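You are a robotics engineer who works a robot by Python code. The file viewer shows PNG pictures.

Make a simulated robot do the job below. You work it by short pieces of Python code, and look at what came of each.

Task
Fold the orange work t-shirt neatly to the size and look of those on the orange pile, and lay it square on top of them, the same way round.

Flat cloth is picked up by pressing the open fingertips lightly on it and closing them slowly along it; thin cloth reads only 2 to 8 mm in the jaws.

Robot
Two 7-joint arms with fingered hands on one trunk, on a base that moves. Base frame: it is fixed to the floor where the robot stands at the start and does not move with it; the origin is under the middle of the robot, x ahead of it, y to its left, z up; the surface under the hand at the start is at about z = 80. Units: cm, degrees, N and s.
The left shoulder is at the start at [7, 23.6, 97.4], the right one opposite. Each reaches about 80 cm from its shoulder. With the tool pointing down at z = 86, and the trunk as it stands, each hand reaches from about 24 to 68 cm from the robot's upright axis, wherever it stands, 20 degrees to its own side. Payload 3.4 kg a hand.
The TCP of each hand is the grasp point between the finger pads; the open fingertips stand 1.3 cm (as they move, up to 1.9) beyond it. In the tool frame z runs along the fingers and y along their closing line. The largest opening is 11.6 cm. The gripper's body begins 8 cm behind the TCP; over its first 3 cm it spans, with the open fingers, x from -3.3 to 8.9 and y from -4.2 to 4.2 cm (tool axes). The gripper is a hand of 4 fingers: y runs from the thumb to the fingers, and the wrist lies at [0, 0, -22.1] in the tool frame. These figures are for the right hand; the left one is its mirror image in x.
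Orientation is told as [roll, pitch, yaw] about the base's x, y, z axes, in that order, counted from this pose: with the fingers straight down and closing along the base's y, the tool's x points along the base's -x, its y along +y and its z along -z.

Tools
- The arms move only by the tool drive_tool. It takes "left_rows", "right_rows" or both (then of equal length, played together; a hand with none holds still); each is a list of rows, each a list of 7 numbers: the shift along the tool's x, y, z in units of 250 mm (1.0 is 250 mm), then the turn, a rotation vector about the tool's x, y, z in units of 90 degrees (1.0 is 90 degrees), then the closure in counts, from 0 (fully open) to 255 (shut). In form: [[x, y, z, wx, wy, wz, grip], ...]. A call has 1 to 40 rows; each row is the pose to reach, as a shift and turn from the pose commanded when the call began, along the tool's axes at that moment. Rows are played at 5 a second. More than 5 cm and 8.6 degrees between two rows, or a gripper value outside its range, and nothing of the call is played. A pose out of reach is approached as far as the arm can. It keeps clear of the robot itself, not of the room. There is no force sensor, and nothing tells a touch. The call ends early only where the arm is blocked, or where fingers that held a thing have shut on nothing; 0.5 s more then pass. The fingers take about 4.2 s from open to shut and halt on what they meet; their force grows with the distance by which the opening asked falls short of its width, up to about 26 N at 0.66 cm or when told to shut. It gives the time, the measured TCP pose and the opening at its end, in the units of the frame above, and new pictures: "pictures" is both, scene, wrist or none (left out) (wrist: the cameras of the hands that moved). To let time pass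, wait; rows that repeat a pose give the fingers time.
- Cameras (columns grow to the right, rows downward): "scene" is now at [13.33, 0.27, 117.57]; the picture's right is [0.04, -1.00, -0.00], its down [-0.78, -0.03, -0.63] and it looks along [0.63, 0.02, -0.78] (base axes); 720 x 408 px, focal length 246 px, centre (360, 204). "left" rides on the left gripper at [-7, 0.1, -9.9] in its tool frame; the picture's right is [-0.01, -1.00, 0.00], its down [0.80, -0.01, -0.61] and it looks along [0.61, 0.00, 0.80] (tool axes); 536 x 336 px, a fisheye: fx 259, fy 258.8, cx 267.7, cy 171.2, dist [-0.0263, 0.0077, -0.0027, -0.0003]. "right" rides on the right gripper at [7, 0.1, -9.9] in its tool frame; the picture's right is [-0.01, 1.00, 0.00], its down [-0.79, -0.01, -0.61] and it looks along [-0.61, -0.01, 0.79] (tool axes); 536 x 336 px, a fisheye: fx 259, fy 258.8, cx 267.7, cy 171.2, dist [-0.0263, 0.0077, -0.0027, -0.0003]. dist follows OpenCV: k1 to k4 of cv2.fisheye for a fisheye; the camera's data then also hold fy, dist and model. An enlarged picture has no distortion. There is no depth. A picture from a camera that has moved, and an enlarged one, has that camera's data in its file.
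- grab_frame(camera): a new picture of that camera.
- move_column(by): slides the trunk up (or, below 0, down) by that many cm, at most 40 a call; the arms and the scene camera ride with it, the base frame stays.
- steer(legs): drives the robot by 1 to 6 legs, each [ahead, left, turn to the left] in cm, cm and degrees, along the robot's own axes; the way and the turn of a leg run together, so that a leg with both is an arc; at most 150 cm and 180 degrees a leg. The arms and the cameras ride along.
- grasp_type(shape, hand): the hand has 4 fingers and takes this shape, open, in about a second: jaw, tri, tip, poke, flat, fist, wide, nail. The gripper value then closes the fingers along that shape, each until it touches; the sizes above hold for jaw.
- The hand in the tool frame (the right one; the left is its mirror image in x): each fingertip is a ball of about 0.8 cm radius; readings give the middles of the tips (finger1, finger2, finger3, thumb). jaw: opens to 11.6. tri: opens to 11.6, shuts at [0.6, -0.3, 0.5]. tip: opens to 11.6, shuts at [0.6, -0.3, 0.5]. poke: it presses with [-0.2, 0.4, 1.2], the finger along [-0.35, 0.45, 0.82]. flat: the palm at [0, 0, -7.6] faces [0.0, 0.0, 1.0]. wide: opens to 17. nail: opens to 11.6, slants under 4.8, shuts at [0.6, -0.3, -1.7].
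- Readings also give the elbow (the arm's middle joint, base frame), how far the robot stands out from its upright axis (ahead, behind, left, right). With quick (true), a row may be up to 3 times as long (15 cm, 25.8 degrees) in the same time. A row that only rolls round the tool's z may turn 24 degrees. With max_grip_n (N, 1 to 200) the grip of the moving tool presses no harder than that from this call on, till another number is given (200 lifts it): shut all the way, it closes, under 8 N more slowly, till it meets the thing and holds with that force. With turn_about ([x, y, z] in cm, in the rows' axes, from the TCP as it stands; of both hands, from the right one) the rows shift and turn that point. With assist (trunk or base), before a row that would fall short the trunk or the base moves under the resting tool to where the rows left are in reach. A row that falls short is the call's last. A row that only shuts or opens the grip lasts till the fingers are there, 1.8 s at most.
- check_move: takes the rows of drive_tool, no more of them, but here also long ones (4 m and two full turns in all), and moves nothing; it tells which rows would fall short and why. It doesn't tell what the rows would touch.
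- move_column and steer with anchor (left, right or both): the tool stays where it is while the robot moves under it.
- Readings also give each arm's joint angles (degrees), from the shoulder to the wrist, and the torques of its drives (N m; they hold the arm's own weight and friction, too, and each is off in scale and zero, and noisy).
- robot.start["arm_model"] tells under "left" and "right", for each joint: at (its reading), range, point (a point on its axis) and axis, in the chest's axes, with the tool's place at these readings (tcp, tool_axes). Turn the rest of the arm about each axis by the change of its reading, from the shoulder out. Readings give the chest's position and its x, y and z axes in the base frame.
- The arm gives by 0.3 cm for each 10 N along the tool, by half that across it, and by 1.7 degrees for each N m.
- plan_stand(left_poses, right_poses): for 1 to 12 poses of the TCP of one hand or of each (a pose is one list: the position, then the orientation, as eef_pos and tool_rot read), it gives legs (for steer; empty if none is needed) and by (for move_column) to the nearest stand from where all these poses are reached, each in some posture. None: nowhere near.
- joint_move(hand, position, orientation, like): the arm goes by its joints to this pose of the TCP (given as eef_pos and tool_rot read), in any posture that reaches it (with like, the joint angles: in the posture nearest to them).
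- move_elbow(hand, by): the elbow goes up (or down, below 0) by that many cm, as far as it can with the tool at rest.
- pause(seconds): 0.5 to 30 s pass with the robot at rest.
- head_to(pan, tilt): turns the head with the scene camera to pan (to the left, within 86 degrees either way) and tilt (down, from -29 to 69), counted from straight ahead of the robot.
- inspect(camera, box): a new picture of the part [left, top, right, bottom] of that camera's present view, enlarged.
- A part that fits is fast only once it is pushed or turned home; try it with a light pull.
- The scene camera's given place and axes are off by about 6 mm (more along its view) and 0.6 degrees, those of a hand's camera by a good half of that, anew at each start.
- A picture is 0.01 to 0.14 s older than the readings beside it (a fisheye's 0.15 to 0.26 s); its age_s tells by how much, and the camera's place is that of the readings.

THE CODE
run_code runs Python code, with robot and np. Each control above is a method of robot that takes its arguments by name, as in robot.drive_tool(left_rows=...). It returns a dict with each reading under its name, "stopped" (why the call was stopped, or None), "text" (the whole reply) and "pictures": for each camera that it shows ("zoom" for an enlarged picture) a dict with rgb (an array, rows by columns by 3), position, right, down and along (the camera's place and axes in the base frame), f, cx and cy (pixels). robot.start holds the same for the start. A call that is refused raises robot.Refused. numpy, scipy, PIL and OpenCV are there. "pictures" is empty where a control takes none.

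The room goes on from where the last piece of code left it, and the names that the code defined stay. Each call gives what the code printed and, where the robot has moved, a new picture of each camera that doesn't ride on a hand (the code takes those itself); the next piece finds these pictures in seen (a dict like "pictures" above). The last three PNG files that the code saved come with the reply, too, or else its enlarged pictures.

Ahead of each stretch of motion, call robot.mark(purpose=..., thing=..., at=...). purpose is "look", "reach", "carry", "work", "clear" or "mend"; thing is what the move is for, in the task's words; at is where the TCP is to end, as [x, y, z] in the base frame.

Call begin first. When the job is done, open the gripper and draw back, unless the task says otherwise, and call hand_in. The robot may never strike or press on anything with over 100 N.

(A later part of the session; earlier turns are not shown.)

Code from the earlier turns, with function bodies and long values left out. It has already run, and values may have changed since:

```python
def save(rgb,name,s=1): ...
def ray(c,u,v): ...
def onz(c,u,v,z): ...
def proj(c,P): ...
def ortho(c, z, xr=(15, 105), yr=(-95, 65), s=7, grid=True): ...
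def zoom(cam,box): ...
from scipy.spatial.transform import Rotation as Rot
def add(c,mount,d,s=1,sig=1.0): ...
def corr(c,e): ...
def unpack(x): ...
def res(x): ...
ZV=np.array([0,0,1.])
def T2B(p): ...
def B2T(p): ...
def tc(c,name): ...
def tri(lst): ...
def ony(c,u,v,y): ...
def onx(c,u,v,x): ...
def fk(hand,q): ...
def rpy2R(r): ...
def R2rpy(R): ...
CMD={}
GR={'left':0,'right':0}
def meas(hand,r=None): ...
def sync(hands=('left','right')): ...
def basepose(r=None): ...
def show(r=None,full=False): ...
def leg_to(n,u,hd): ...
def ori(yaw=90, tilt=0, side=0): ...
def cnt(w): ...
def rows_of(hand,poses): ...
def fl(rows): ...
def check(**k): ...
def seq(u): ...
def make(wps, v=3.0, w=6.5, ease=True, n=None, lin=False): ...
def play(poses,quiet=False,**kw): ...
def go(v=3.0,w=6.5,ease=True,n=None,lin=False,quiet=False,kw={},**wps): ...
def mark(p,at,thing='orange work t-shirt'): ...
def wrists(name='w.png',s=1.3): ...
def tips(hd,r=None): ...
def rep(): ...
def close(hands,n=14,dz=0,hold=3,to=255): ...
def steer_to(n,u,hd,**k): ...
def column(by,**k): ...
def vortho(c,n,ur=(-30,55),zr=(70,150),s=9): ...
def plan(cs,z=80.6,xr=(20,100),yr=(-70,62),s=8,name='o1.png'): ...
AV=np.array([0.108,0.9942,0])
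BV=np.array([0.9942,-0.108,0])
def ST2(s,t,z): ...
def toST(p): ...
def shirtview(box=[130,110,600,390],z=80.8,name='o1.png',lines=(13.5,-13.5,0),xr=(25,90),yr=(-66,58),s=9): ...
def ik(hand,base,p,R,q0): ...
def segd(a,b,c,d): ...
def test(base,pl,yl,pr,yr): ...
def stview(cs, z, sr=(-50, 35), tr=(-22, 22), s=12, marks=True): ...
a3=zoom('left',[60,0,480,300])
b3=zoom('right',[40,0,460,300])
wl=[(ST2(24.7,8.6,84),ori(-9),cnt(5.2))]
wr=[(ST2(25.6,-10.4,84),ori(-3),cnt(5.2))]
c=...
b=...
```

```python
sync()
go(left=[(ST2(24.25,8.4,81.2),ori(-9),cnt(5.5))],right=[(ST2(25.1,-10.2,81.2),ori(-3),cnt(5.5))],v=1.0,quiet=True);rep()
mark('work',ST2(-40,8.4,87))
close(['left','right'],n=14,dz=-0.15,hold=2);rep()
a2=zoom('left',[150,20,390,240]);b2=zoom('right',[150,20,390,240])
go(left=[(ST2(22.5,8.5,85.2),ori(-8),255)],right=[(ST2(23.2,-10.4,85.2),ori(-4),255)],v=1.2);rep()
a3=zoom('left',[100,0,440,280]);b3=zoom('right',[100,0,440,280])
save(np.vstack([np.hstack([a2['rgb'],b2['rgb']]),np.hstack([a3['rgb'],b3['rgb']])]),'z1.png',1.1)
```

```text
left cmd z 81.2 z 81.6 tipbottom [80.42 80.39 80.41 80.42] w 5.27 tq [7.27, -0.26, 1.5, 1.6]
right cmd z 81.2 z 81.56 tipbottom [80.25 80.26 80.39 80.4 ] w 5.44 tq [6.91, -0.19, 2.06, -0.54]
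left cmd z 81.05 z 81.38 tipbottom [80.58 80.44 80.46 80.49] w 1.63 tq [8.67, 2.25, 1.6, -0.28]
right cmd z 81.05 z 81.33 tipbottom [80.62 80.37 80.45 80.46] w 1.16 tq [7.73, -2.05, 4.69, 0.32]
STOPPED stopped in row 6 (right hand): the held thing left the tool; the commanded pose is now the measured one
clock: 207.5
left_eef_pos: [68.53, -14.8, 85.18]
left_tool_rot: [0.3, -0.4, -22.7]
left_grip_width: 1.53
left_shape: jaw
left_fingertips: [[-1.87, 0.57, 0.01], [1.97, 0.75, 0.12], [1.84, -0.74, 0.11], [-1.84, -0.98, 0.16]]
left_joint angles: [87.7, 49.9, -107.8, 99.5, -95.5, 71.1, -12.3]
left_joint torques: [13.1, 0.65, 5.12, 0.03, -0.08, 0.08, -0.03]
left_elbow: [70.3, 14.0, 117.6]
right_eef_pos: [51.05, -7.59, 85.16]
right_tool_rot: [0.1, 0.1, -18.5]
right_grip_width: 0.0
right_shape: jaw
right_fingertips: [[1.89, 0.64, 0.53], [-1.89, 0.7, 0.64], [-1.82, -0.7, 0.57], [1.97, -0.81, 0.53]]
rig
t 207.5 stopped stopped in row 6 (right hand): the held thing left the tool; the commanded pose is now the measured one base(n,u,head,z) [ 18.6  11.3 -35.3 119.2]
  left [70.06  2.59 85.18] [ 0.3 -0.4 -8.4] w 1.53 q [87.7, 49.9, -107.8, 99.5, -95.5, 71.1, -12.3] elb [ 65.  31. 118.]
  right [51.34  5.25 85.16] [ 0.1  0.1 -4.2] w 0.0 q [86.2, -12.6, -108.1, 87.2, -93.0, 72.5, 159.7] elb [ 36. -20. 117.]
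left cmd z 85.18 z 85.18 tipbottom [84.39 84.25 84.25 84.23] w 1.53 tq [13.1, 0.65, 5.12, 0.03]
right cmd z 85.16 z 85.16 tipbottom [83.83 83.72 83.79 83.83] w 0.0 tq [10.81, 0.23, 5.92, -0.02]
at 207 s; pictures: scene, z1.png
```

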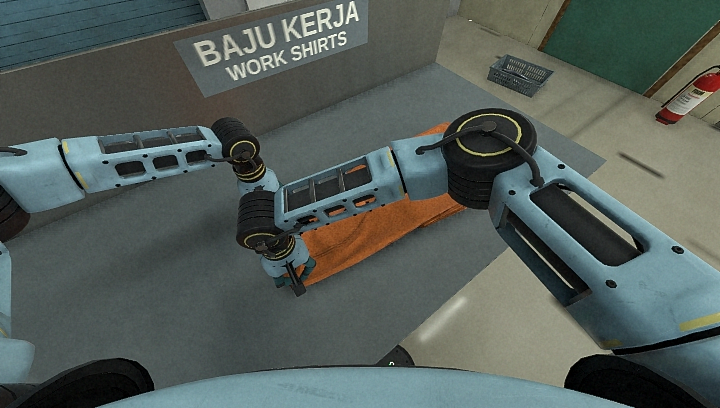

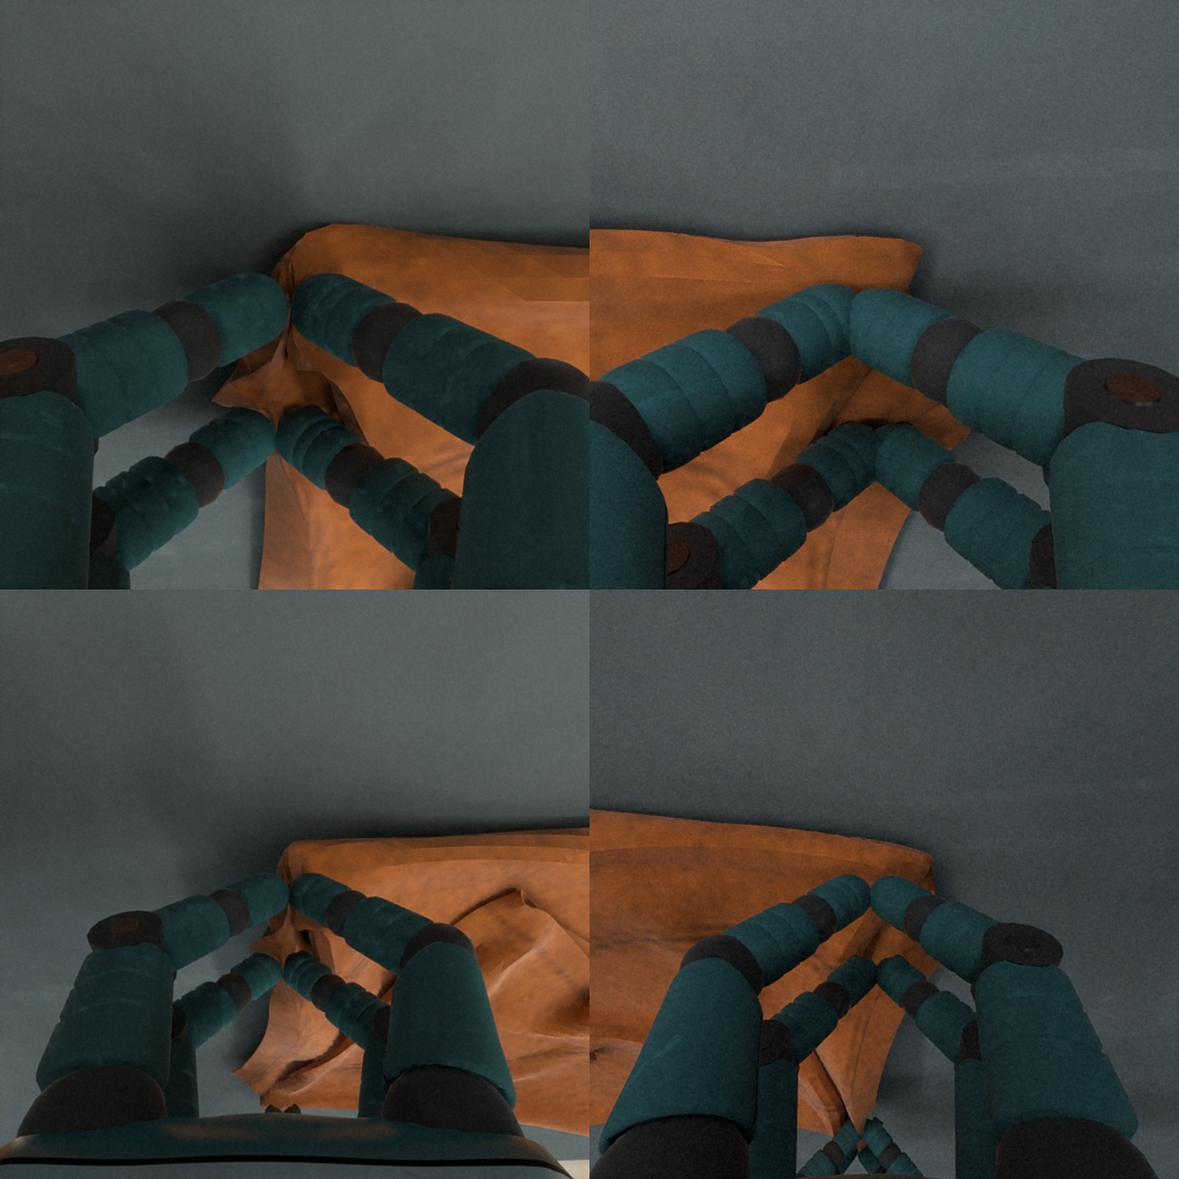

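```python
GR['left']=255;GR['right']=255
mark('mend',ST2(24,-11.5,81.3))
go(right=[(ST2(23.5,-11.3,85.0),ori(39),cnt(4.6))],v=1.5,w=7)
b=zoom('right',[130,0,410,260]);a=zoom('left',[170,150,370,336])
save(np.hstack([a['rgb'],b['rgb']]),'z1.png',1.3)
save(np.hstack(stview([tc(a,'left'),tc(b,'right')],80.9,sr=(12,36),tr=(-20,8),s=24)),'o1.png')
zs=zoom('scene',[230,230,370,320]);save(zs['rgb'],'z2.png',1.3)
print([toST(p) for p in tips('right')])
```

```text
t 210.1 stopped None base(n,u,head,z) [ 18.6  11.3 -35.3 119.2]
  left [70.04  2.57 85.16] [ 0.2 -0.4 -8.4] w 1.53 q [87.7, 49.9, -107.8, 99.5, -95.5, 71.1, -12.2] elb [ 65.  31. 118.]
  right [50.51  5.7  84.99] [ 0.1  0.1 39. ] w 4.45 q [86.6, -13.0, -108.8, 88.7, -93.0, 71.9, 118.4] elb [ 37. -20. 117.]
[array([ 24.3, -14.8]), array([ 27. , -12.1]), array([22.8, -7.8]), array([ 20. , -10.5])]
at 210 s; pictures: scene, z1.png, o1.png, z2.png
```

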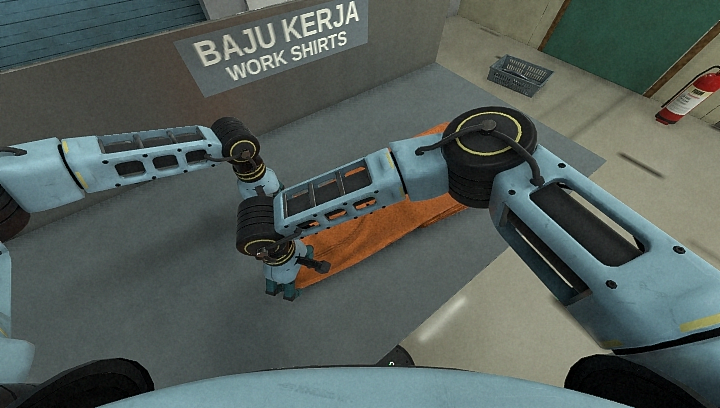

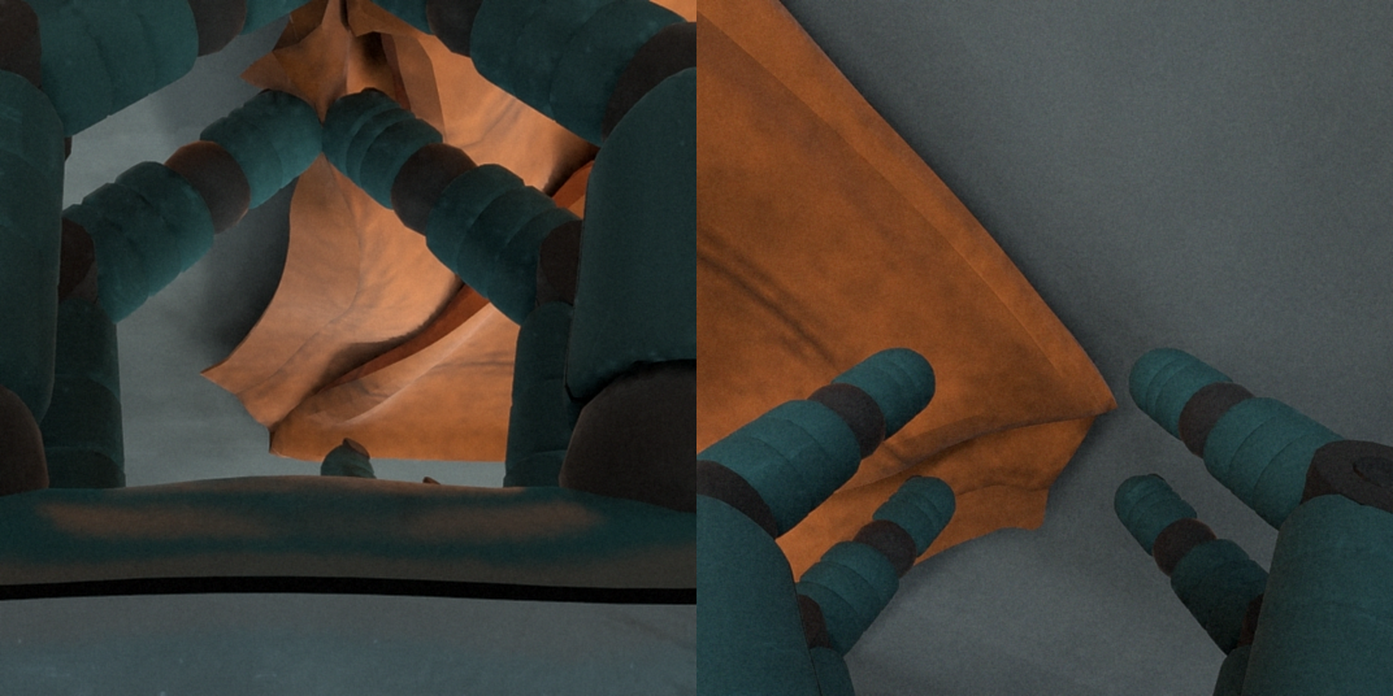

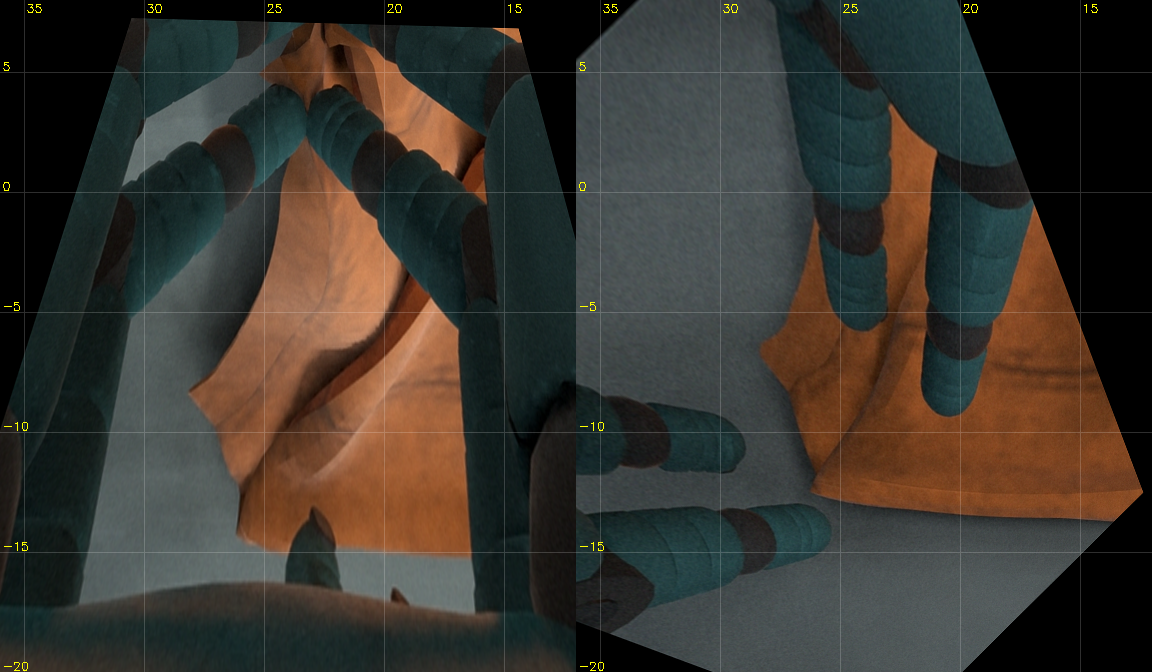

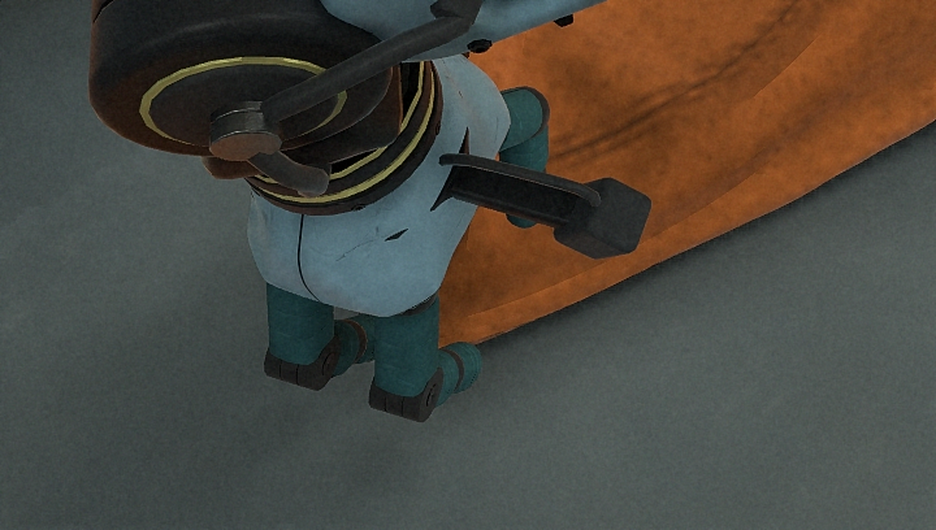

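```python
dd=(AV-BV)/np.sqrt(2)
def lean(R,d,a): return Rot.from_rotvec(np.cross(ZV,d)*np.radians(a)).as_matrix()@R
Rr=lean(ori(42),dd,2.5)
go(right=[(ST2(24.3,-11.2,82.8),Rr,cnt(4.9)),(ST2(24.3,-11.2,81.15),Rr,cnt(4.9))],v=1.0,quiet=True);rep()
b1=zoom('right',[150,20,390,240])
p,R=CMD['right'];g0=GR['right'];n=14
play({'right':[(p+(-1.3*dd+[0,0,-0.15])*min(1,(i+1)/n),R,g0+(255-g0)*min(1,(i+1)/n)) for i in range(n+2)]},quiet=True);rep()
b2=zoom('right',[150,20,390,240])
save(np.hstack([b1['rgb'],b2['rgb']]),'z1.png',1.3)
```

```text
left cmd z 85.18 z 85.2 tipbottom [84.41 84.27 84.27 84.25] w 1.53 tq [12.22, 0.37, 4.75, 0.06]
right cmd z 81.15 z 81.51 tipbottom [80.07 80.04 80.34 80.41] w 4.79 tq [7.38, -0.45, 3.18, -0.6]
left cmd z 85.18 z 85.19 tipbottom [84.4  84.26 84.26 84.24] w 1.53 tq [12.2, 0.12, 4.75, -0.02]
right cmd z 81.0 z 81.31 tipbottom [80.4  80.3  80.31 80.35] w 1.46 tq [8.83, 1.52, 2.78, -1.4]
at 216 s; pictures: scene, z1.png
```

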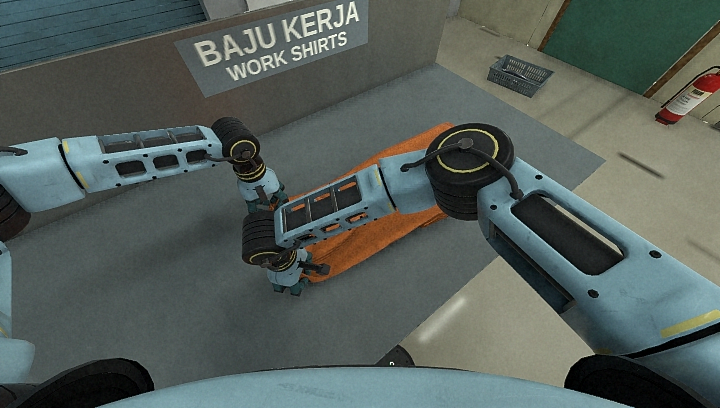

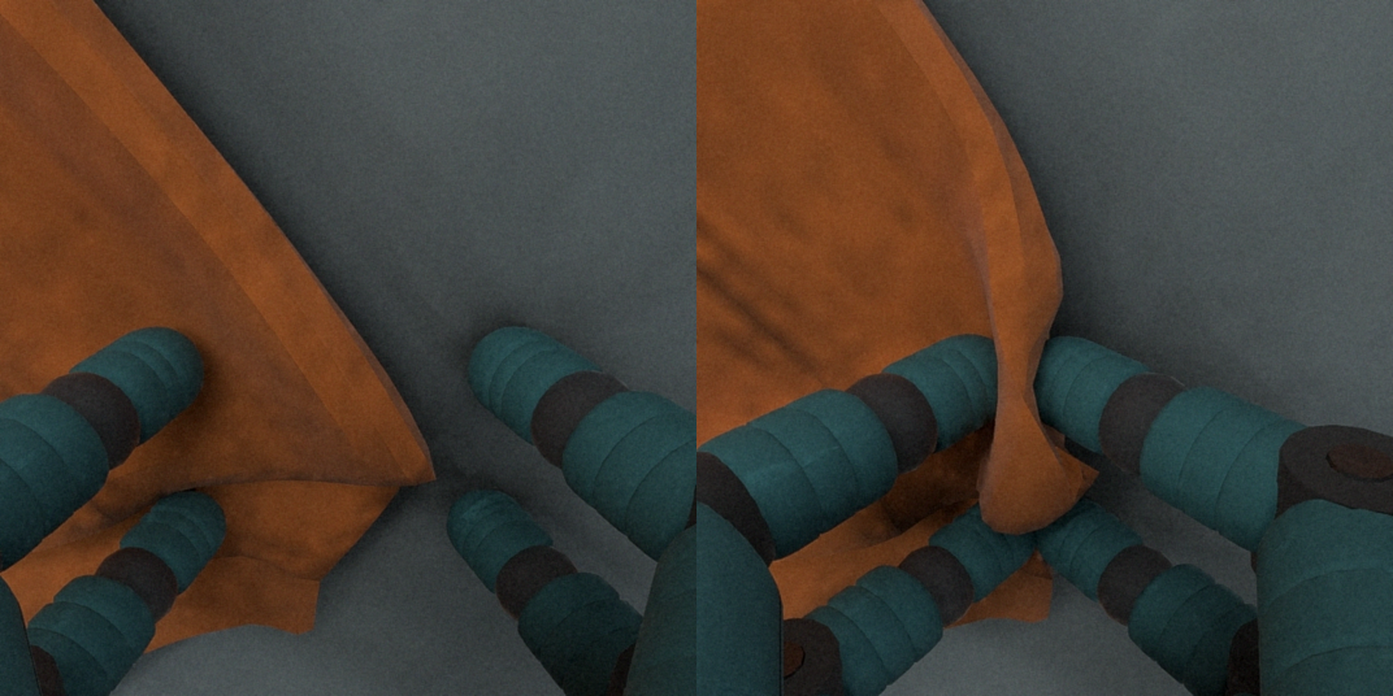

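```python
def rtcp(s,t,z,yaw):
    R=ori(yaw); return (ST2(s,t,z)-1.9*R[:,0],R,255)
mark('work',ST2(-40,8.4,87))
wl=[(ST2(20.5,8.5,86.3),ori(-8),255),(ST2(14,8.5,87.8),ori(-7),255),(ST2(4,8.5,89.3),ori(-6),255)]
wr=[rtcp(20.3,-11.6,85.6,32),rtcp(14,-11.8,87.8,10),rtcp(4.2,-11.8,89.3,-10)]
c=check(left=wl,right=wr)
if c['text'].startswith('every'):
    go(left=wl,right=wr,v=1.6,w=5)
    a3=zoom('left',[60,0,480,300]);b3=zoom('right',[40,0,460,300])
    save(np.hstack([a3['rgb'],b3['rgb']]),'z1.png',1.3)
    zs=zoom('scene',[250,150,500,320]);save(zs['rgb'],'z2.png',1.4)
```

```text
every row is in reach
left fingertips at the last pose, as now bent (base frame): [[64.1, -32.3, 89.3], [60.6, -30.8, 89.2], [60.0, -32.2, 89.2], [63.4, -33.7, 89.1]]
right fingertips at the last pose, as now bent (base frame): [[43.4, -24.3, 89.2], [46.9, -25.7, 89.1], [46.3, -27.1, 89.1], [42.7, -25.9, 89.1]]
t 220.1 stopped None base(n,u,head,z) [ 18.5  11.2 -35.3 119.2]
  left [ 68.02 -15.92  89.35] [-0.2 -0.1 -5.9] w 1.53 q [86.9, 13.3, -100.0, 62.1, -87.8, 78.8, -11.6] elb [ 62.  14. 117.]
  right [ 49.79 -13.74  89.27] [ 0.1 -0.1 -9.9] w 1.39 q [94.1, 20.9, -107.7, 104.4, -90.5, 73.2, 147.7] elb [ 28. -33. 120.]
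at 220 s; pictures: scene, z1.png, z2.png
```

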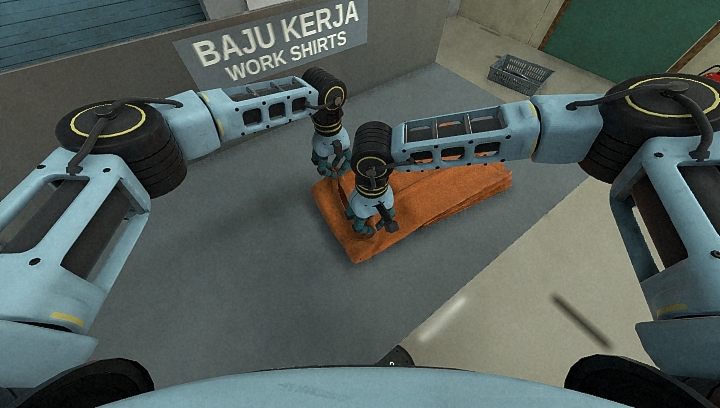

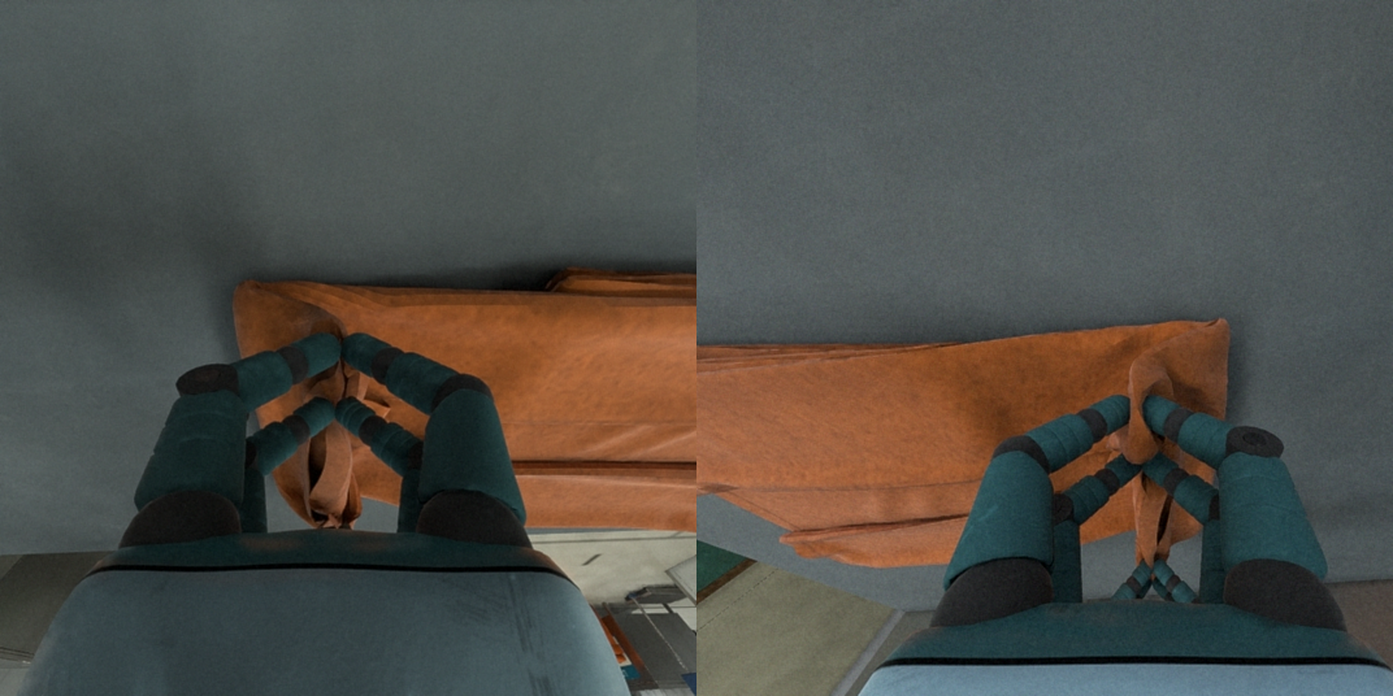

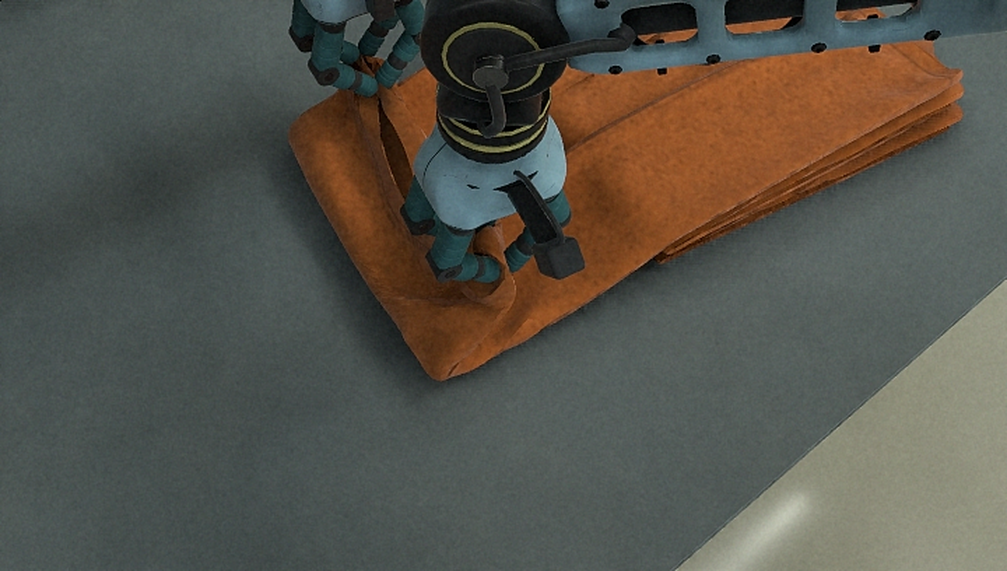

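```python
b=basepose();d=-39.5*AV
S11=steer_to(b[0]+d[0],b[1]+d[1],b[2])
print(toST(CMD['left'][0]),toST(CMD['right'][0]))
a3=zoom('left',[60,0,480,300]);b3=zoom('right',[40,0,460,300])
save(np.hstack([a3['rgb'],b3['rgb']]),'z1.png',1.3)
zs=zoom('scene',[190,140,440,320]);save(zs['rgb'],'z2.png',1.5)
save(np.vstack([np.hstack(stview([tc(a3,'left'),tc(b3,'right')],85.5,sr=(-50,5),s=11)),np.hstack(stview([tc(zs,'scene')]*2,85.5,sr=(-50,5),s=11))]),'o1.png')
```

```text
t 223.4 stopped None base(n,u,head,z) [ 14.4 -27.5 -35.3 119.2]
  left [ 63.89 -54.56  89.34] [ 0.  -0.1 -5.8] w 1.53 q [86.9, 13.0, -100.0, 61.6, -87.7, 79.0, -11.8] elb [ 58. -25. 117.]
  right [ 45.67 -52.38  89.3 ] [ 0.1 -0.1 -9.9] w 1.39 q [94.1, 20.9, -107.6, 104.4, -90.5, 73.3, 147.6] elb [ 24. -72. 120.]
[-34.9   8.5] [-34.7  -9.8]
at 223 s; pictures: scene, z1.png, z2.png, o1.png
```

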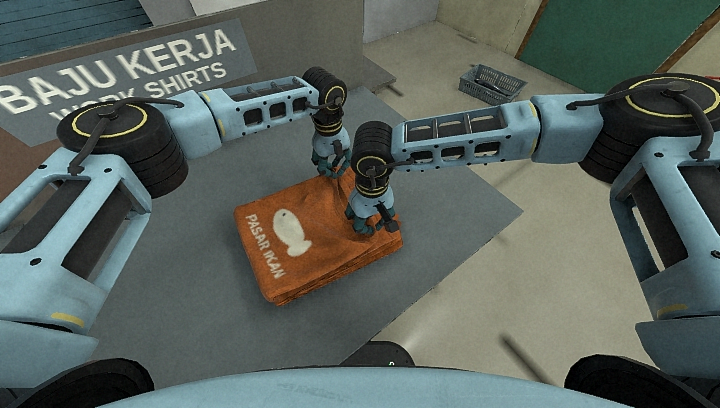

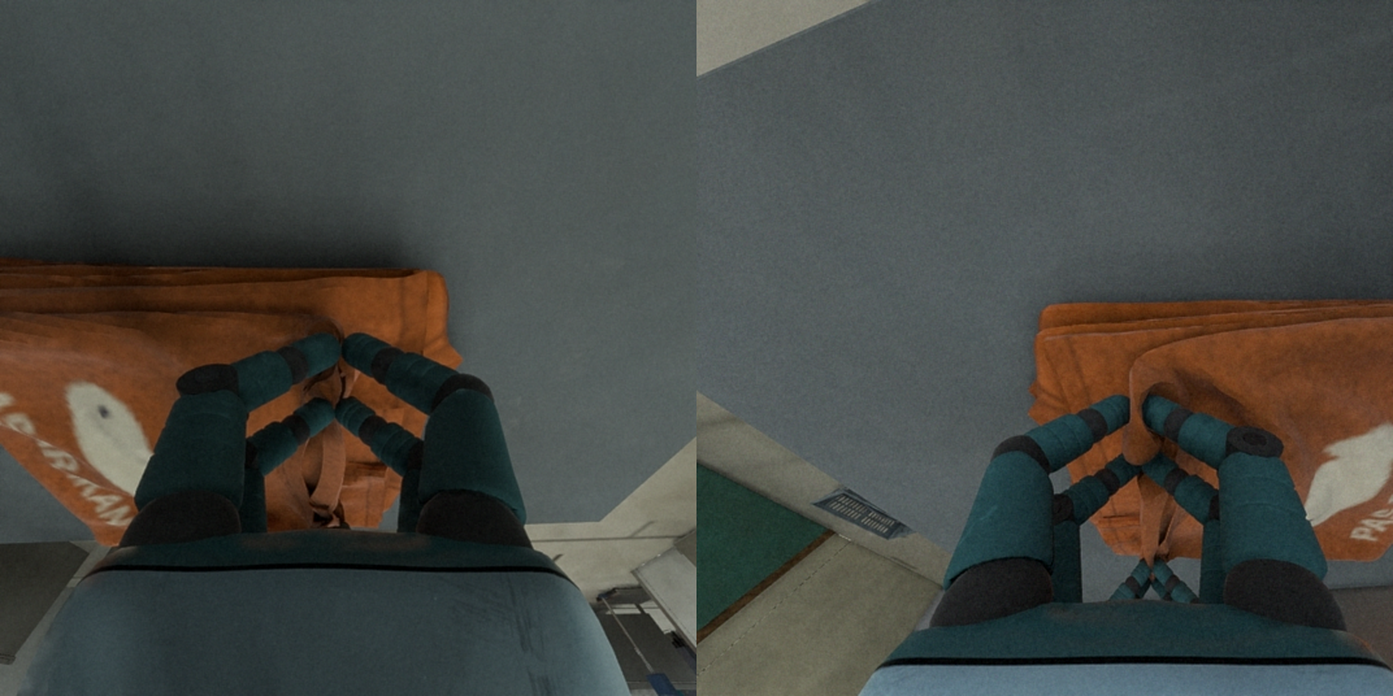

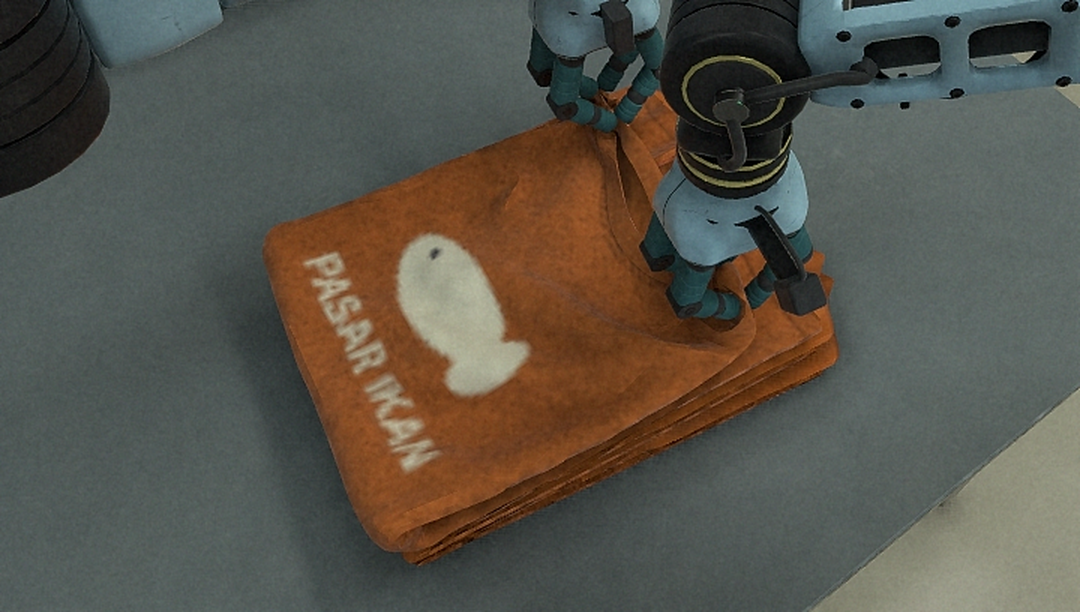

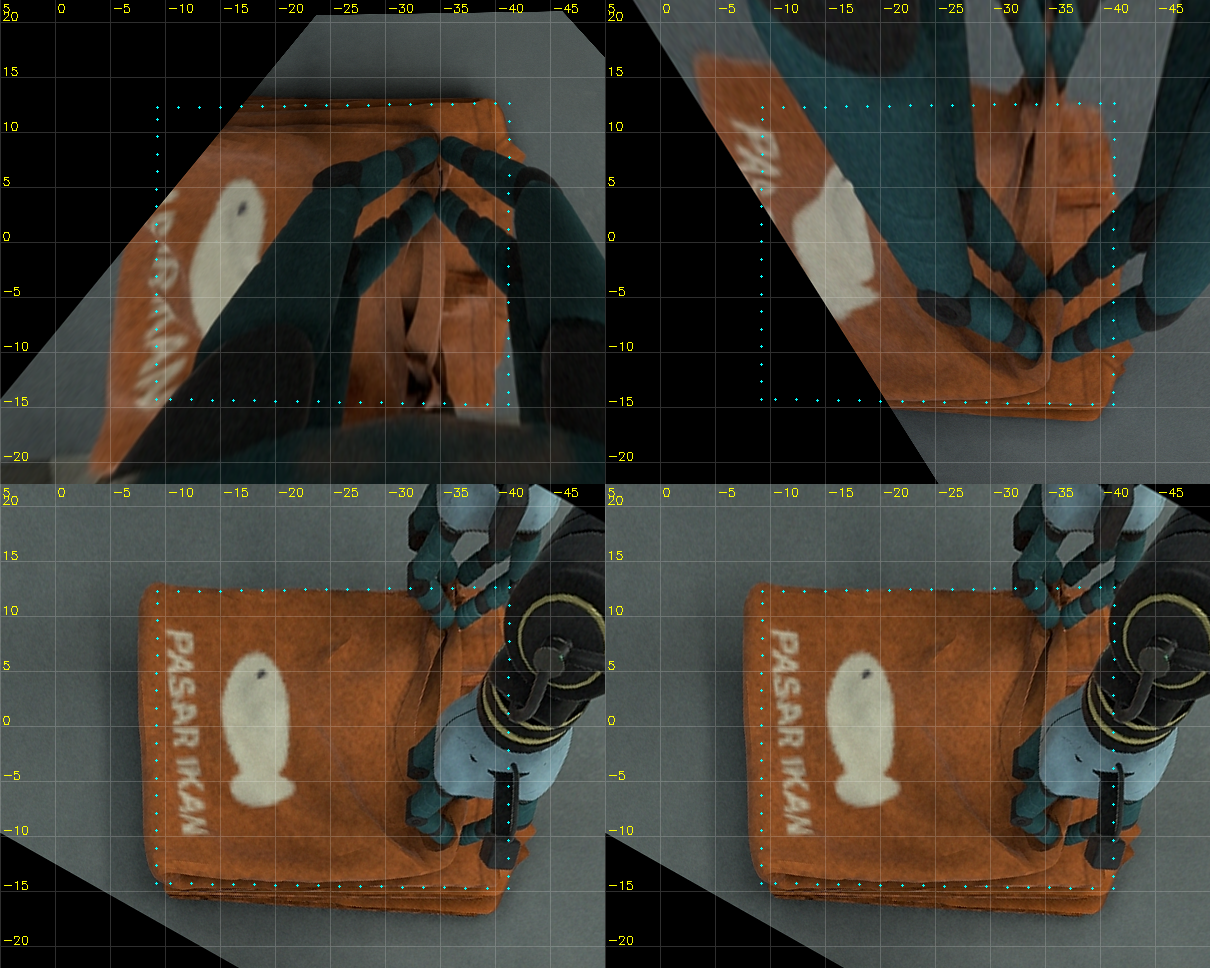

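```python
wl=[(ST2(-37.6,8.8,88.5),ori(-4),255),(ST2(-39.0,8.9,87.4),ori(-3),255)]
wr=[rtcp(-37.2,-11.8,88.5,-18),rtcp(-38.3,-11.9,87.4,-23)]
c=check(left=wl,right=wr)
if c['text'].startswith('every'):
    go(left=wl,right=wr,v=0.9,w=4);rep()
    a3=zoom('left',[60,0,480,300]);b3=zoom('right',[40,0,460,300])
    save(np.hstack([a3['rgb'],b3['rgb']]),'z1.png',1.3)
    zs=zoom('scene',[190,140,440,320]);save(zs['rgb'],'z2.png',1.5)
    save(np.hstack(stview([tc(zs,'scene')],85.5,sr=(-50,5),s=14)+stview([tc(zs,'scene')],86.7,sr=(-50,5),s=14)),'o1.png')
```

```text
every row is in reach
left fingertips at the last pose, as now bent (base frame): [[49.4, -72.5, 87.4], [45.9, -71.2, 87.3], [45.4, -72.6, 87.3], [48.9, -74.0, 87.2]]
right fingertips at the last pose, as now bent (base frame): [[28.5, -64.2, 87.3], [31.6, -66.4, 87.2], [30.7, -67.6, 87.2], [27.5, -65.6, 87.2]]
t 226.2 stopped None base(n,u,head,z) [ 14.4 -27.5 -35.3 119.2]
  left [ 63.92 -58.56  87.4 ] [-0.1 -0.3 -3.1] w 1.53 q [83.4, 0.3, -99.8, 41.6, -87.4, 78.2, -16.2] elb [ 54. -30. 116.]
  right [ 44.92 -56.48  87.4 ] [  0.1  -0.2 -22.9] w 1.39 q [92.6, 26.7, -109.7, 104.3, -92.7, 71.3, 155.3] elb [ 21. -73. 120.]
left cmd z 87.4 z 87.4 tipbottom [86.6  86.47 86.48 86.45] w 1.53 tq [16.96, 0.51, 2.84, -0.41]
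right cmd z 87.4 z 87.4 tipbottom [86.5  86.45 86.39 86.37] w 1.39 tq [12.04, 0.23, 5.55, -0.35]
at 227 s; pictures: scene, z1.png, z2.png, o1.png
```

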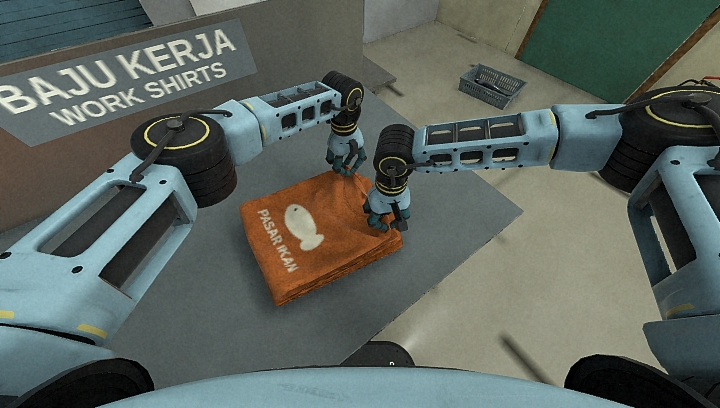

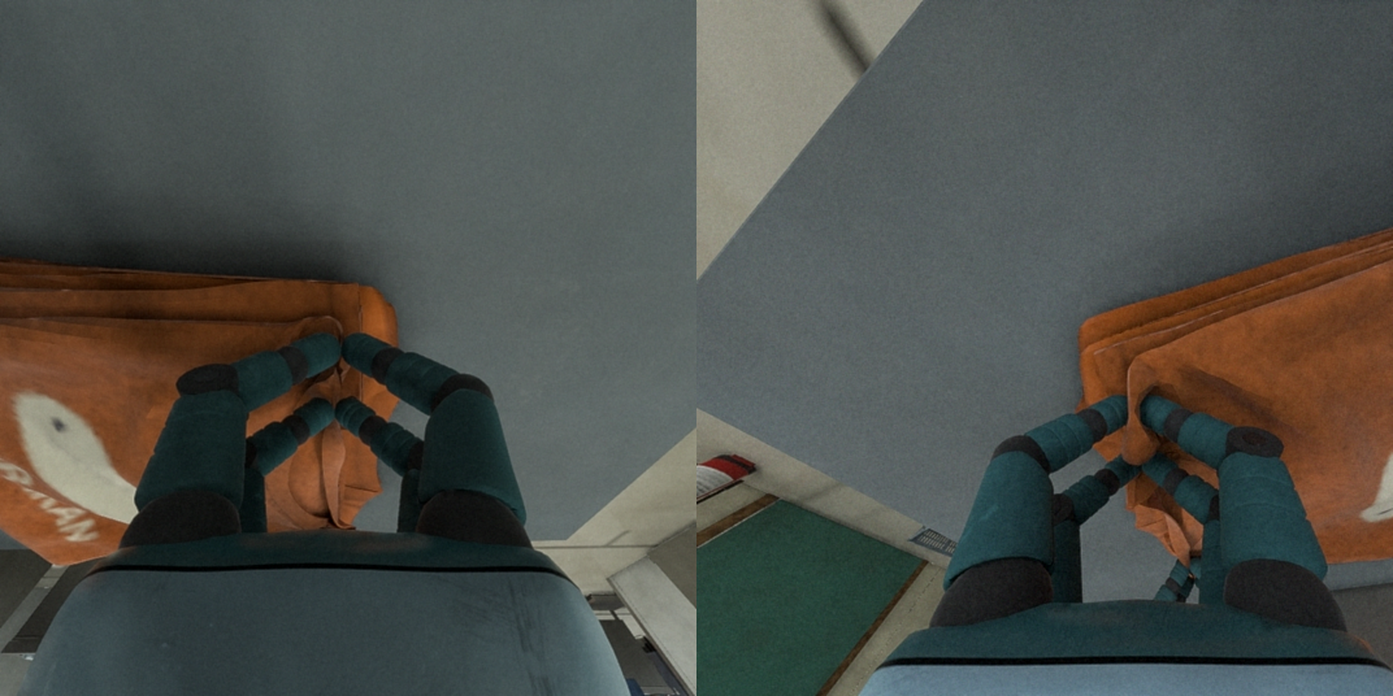

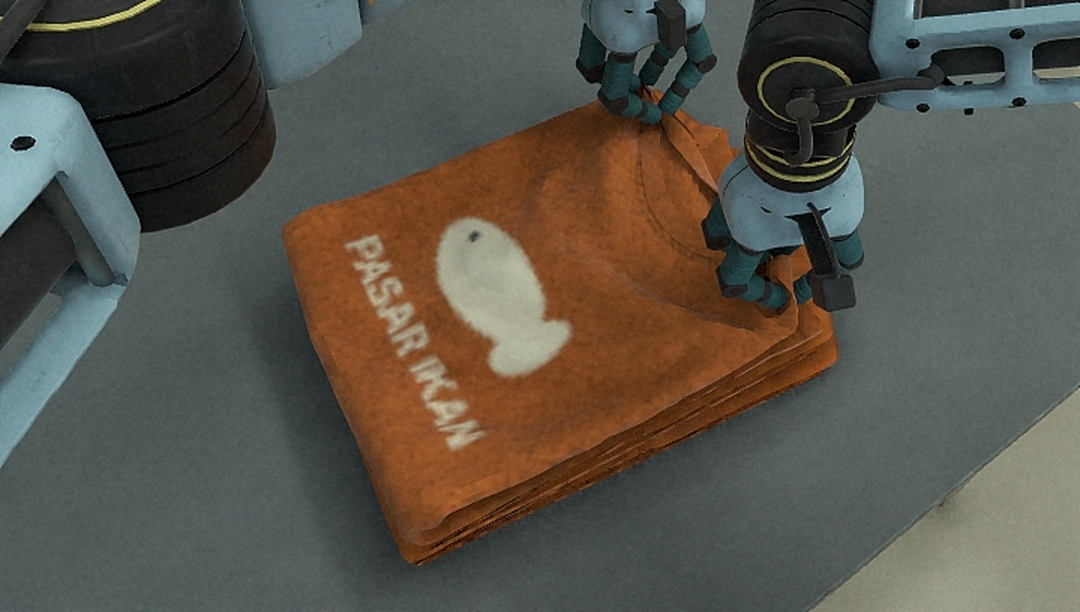

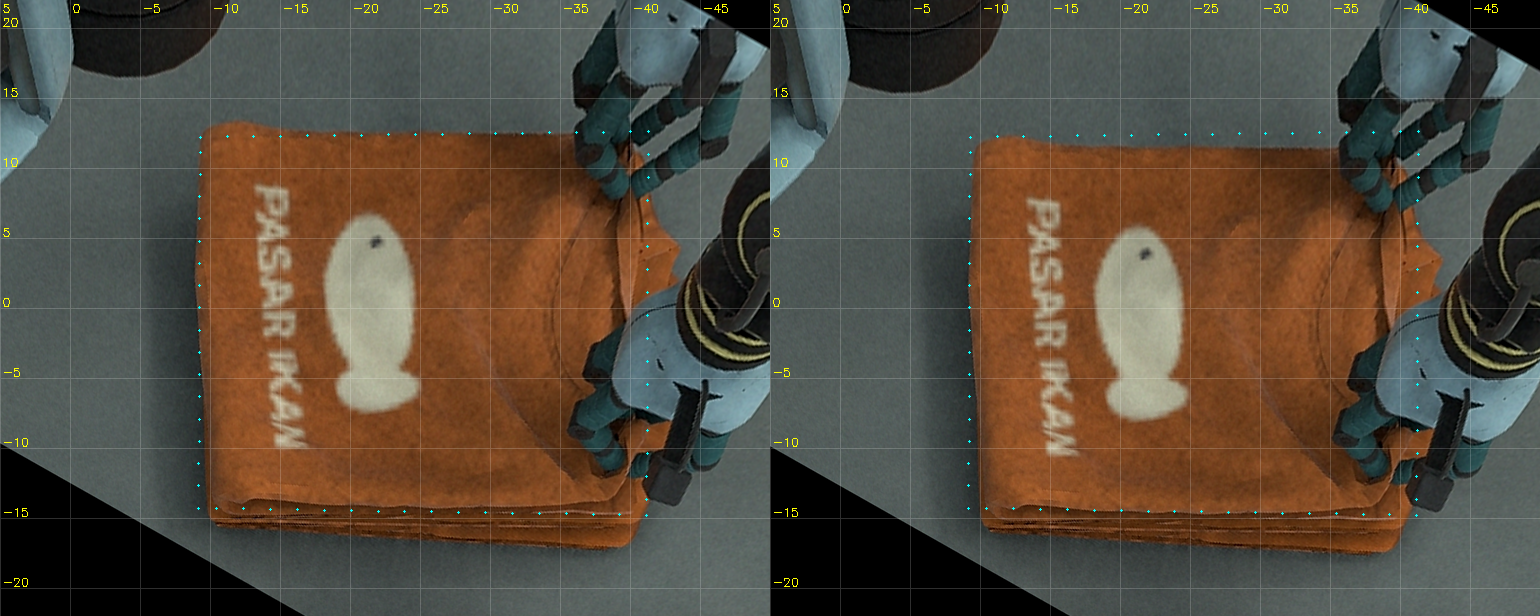

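```python
mark('clear',ST2(-38,10,100))
pl,Rl=CMD['left'];pr,Rr=CMD['right']
dl=-AV*0.96+BV*0.28; dr=-AV*0.85-BV*0.53
Rl2=lean(Rl,-dl,6)
wl=[(pl+dl*1.0+[0,0,.05],Rl,cnt(2.0)),(pl+dl*3.4+[0,0,.3],Rl2,cnt(3.0)),(pl+dl*4.0+[0,0,4],Rl2,cnt(4.2)),(ST2(-36,13,100),Rl,cnt(7))]
wr=[(pr+dr*1.0+[0,0,.05],Rr,cnt(2.0)),(pr+dr*3.6+[0,0,.3],Rr,cnt(3.0)),(pr+dr*4.8+[0,0,4],Rr,cnt(4.2)),(ST2(-50,-16,100),ori(-15),cnt(7))]
c=check(left=wl,right=wr)
if c['text'].startswith('every'):
    go(left=wl,right=wr,v=1.4)
    a3=zoom('left',[60,0,480,300]);b3=zoom('right',[130,0,536,300])
    save(np.hstack([a3['rgb'],b3['rgb']]),'z1.png',1.3)
    zs=zoom('scene',[215,150,435,315]);save(zs['rgb'],'z2.png',1.6)
    save(np.hstack(stview([tc(zs,'scene')],86.2,sr=(-50,0),s=14)+stview([tc(a3,'left')],86.2,sr=(-50,0),s=14)),'o1.png')
```

```text
every row is in reach
left fingertips at the last pose, as now bent (base frame): [[54.3, -71.1, 100.0], [50.8, -69.8, 99.9], [50.3, -71.2, 99.9], [53.7, -72.6, 99.8]]
right fingertips at the last pose, as now bent (base frame): [[18.8, -72.8, 99.9], [22.3, -74.4, 99.8], [21.5, -75.8, 99.8], [18.0, -74.2, 99.8]]
t 231.8 stopped None base(n,u,head,z) [ 14.3 -27.6 -35.3 119.2]
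  left [ 68.27 -56.1   99.94] [-0.   0.1 -3.2] w 6.97 q [95.2, 6.0, -94.9, 42.5, -83.3, 90.7, -21.5] elb [ 56. -28. 122.]
  right [ 37.89 -66.99  99.97] [  0.1  -0.1 -15.2] w 7.04 q [107.6, 53.2, -104.1, 116.2, -80.8, 85.3, 131.3] elb [  9. -77. 124.]
at 232 s; pictures: scene, z1.png, z2.png, o1.png
```

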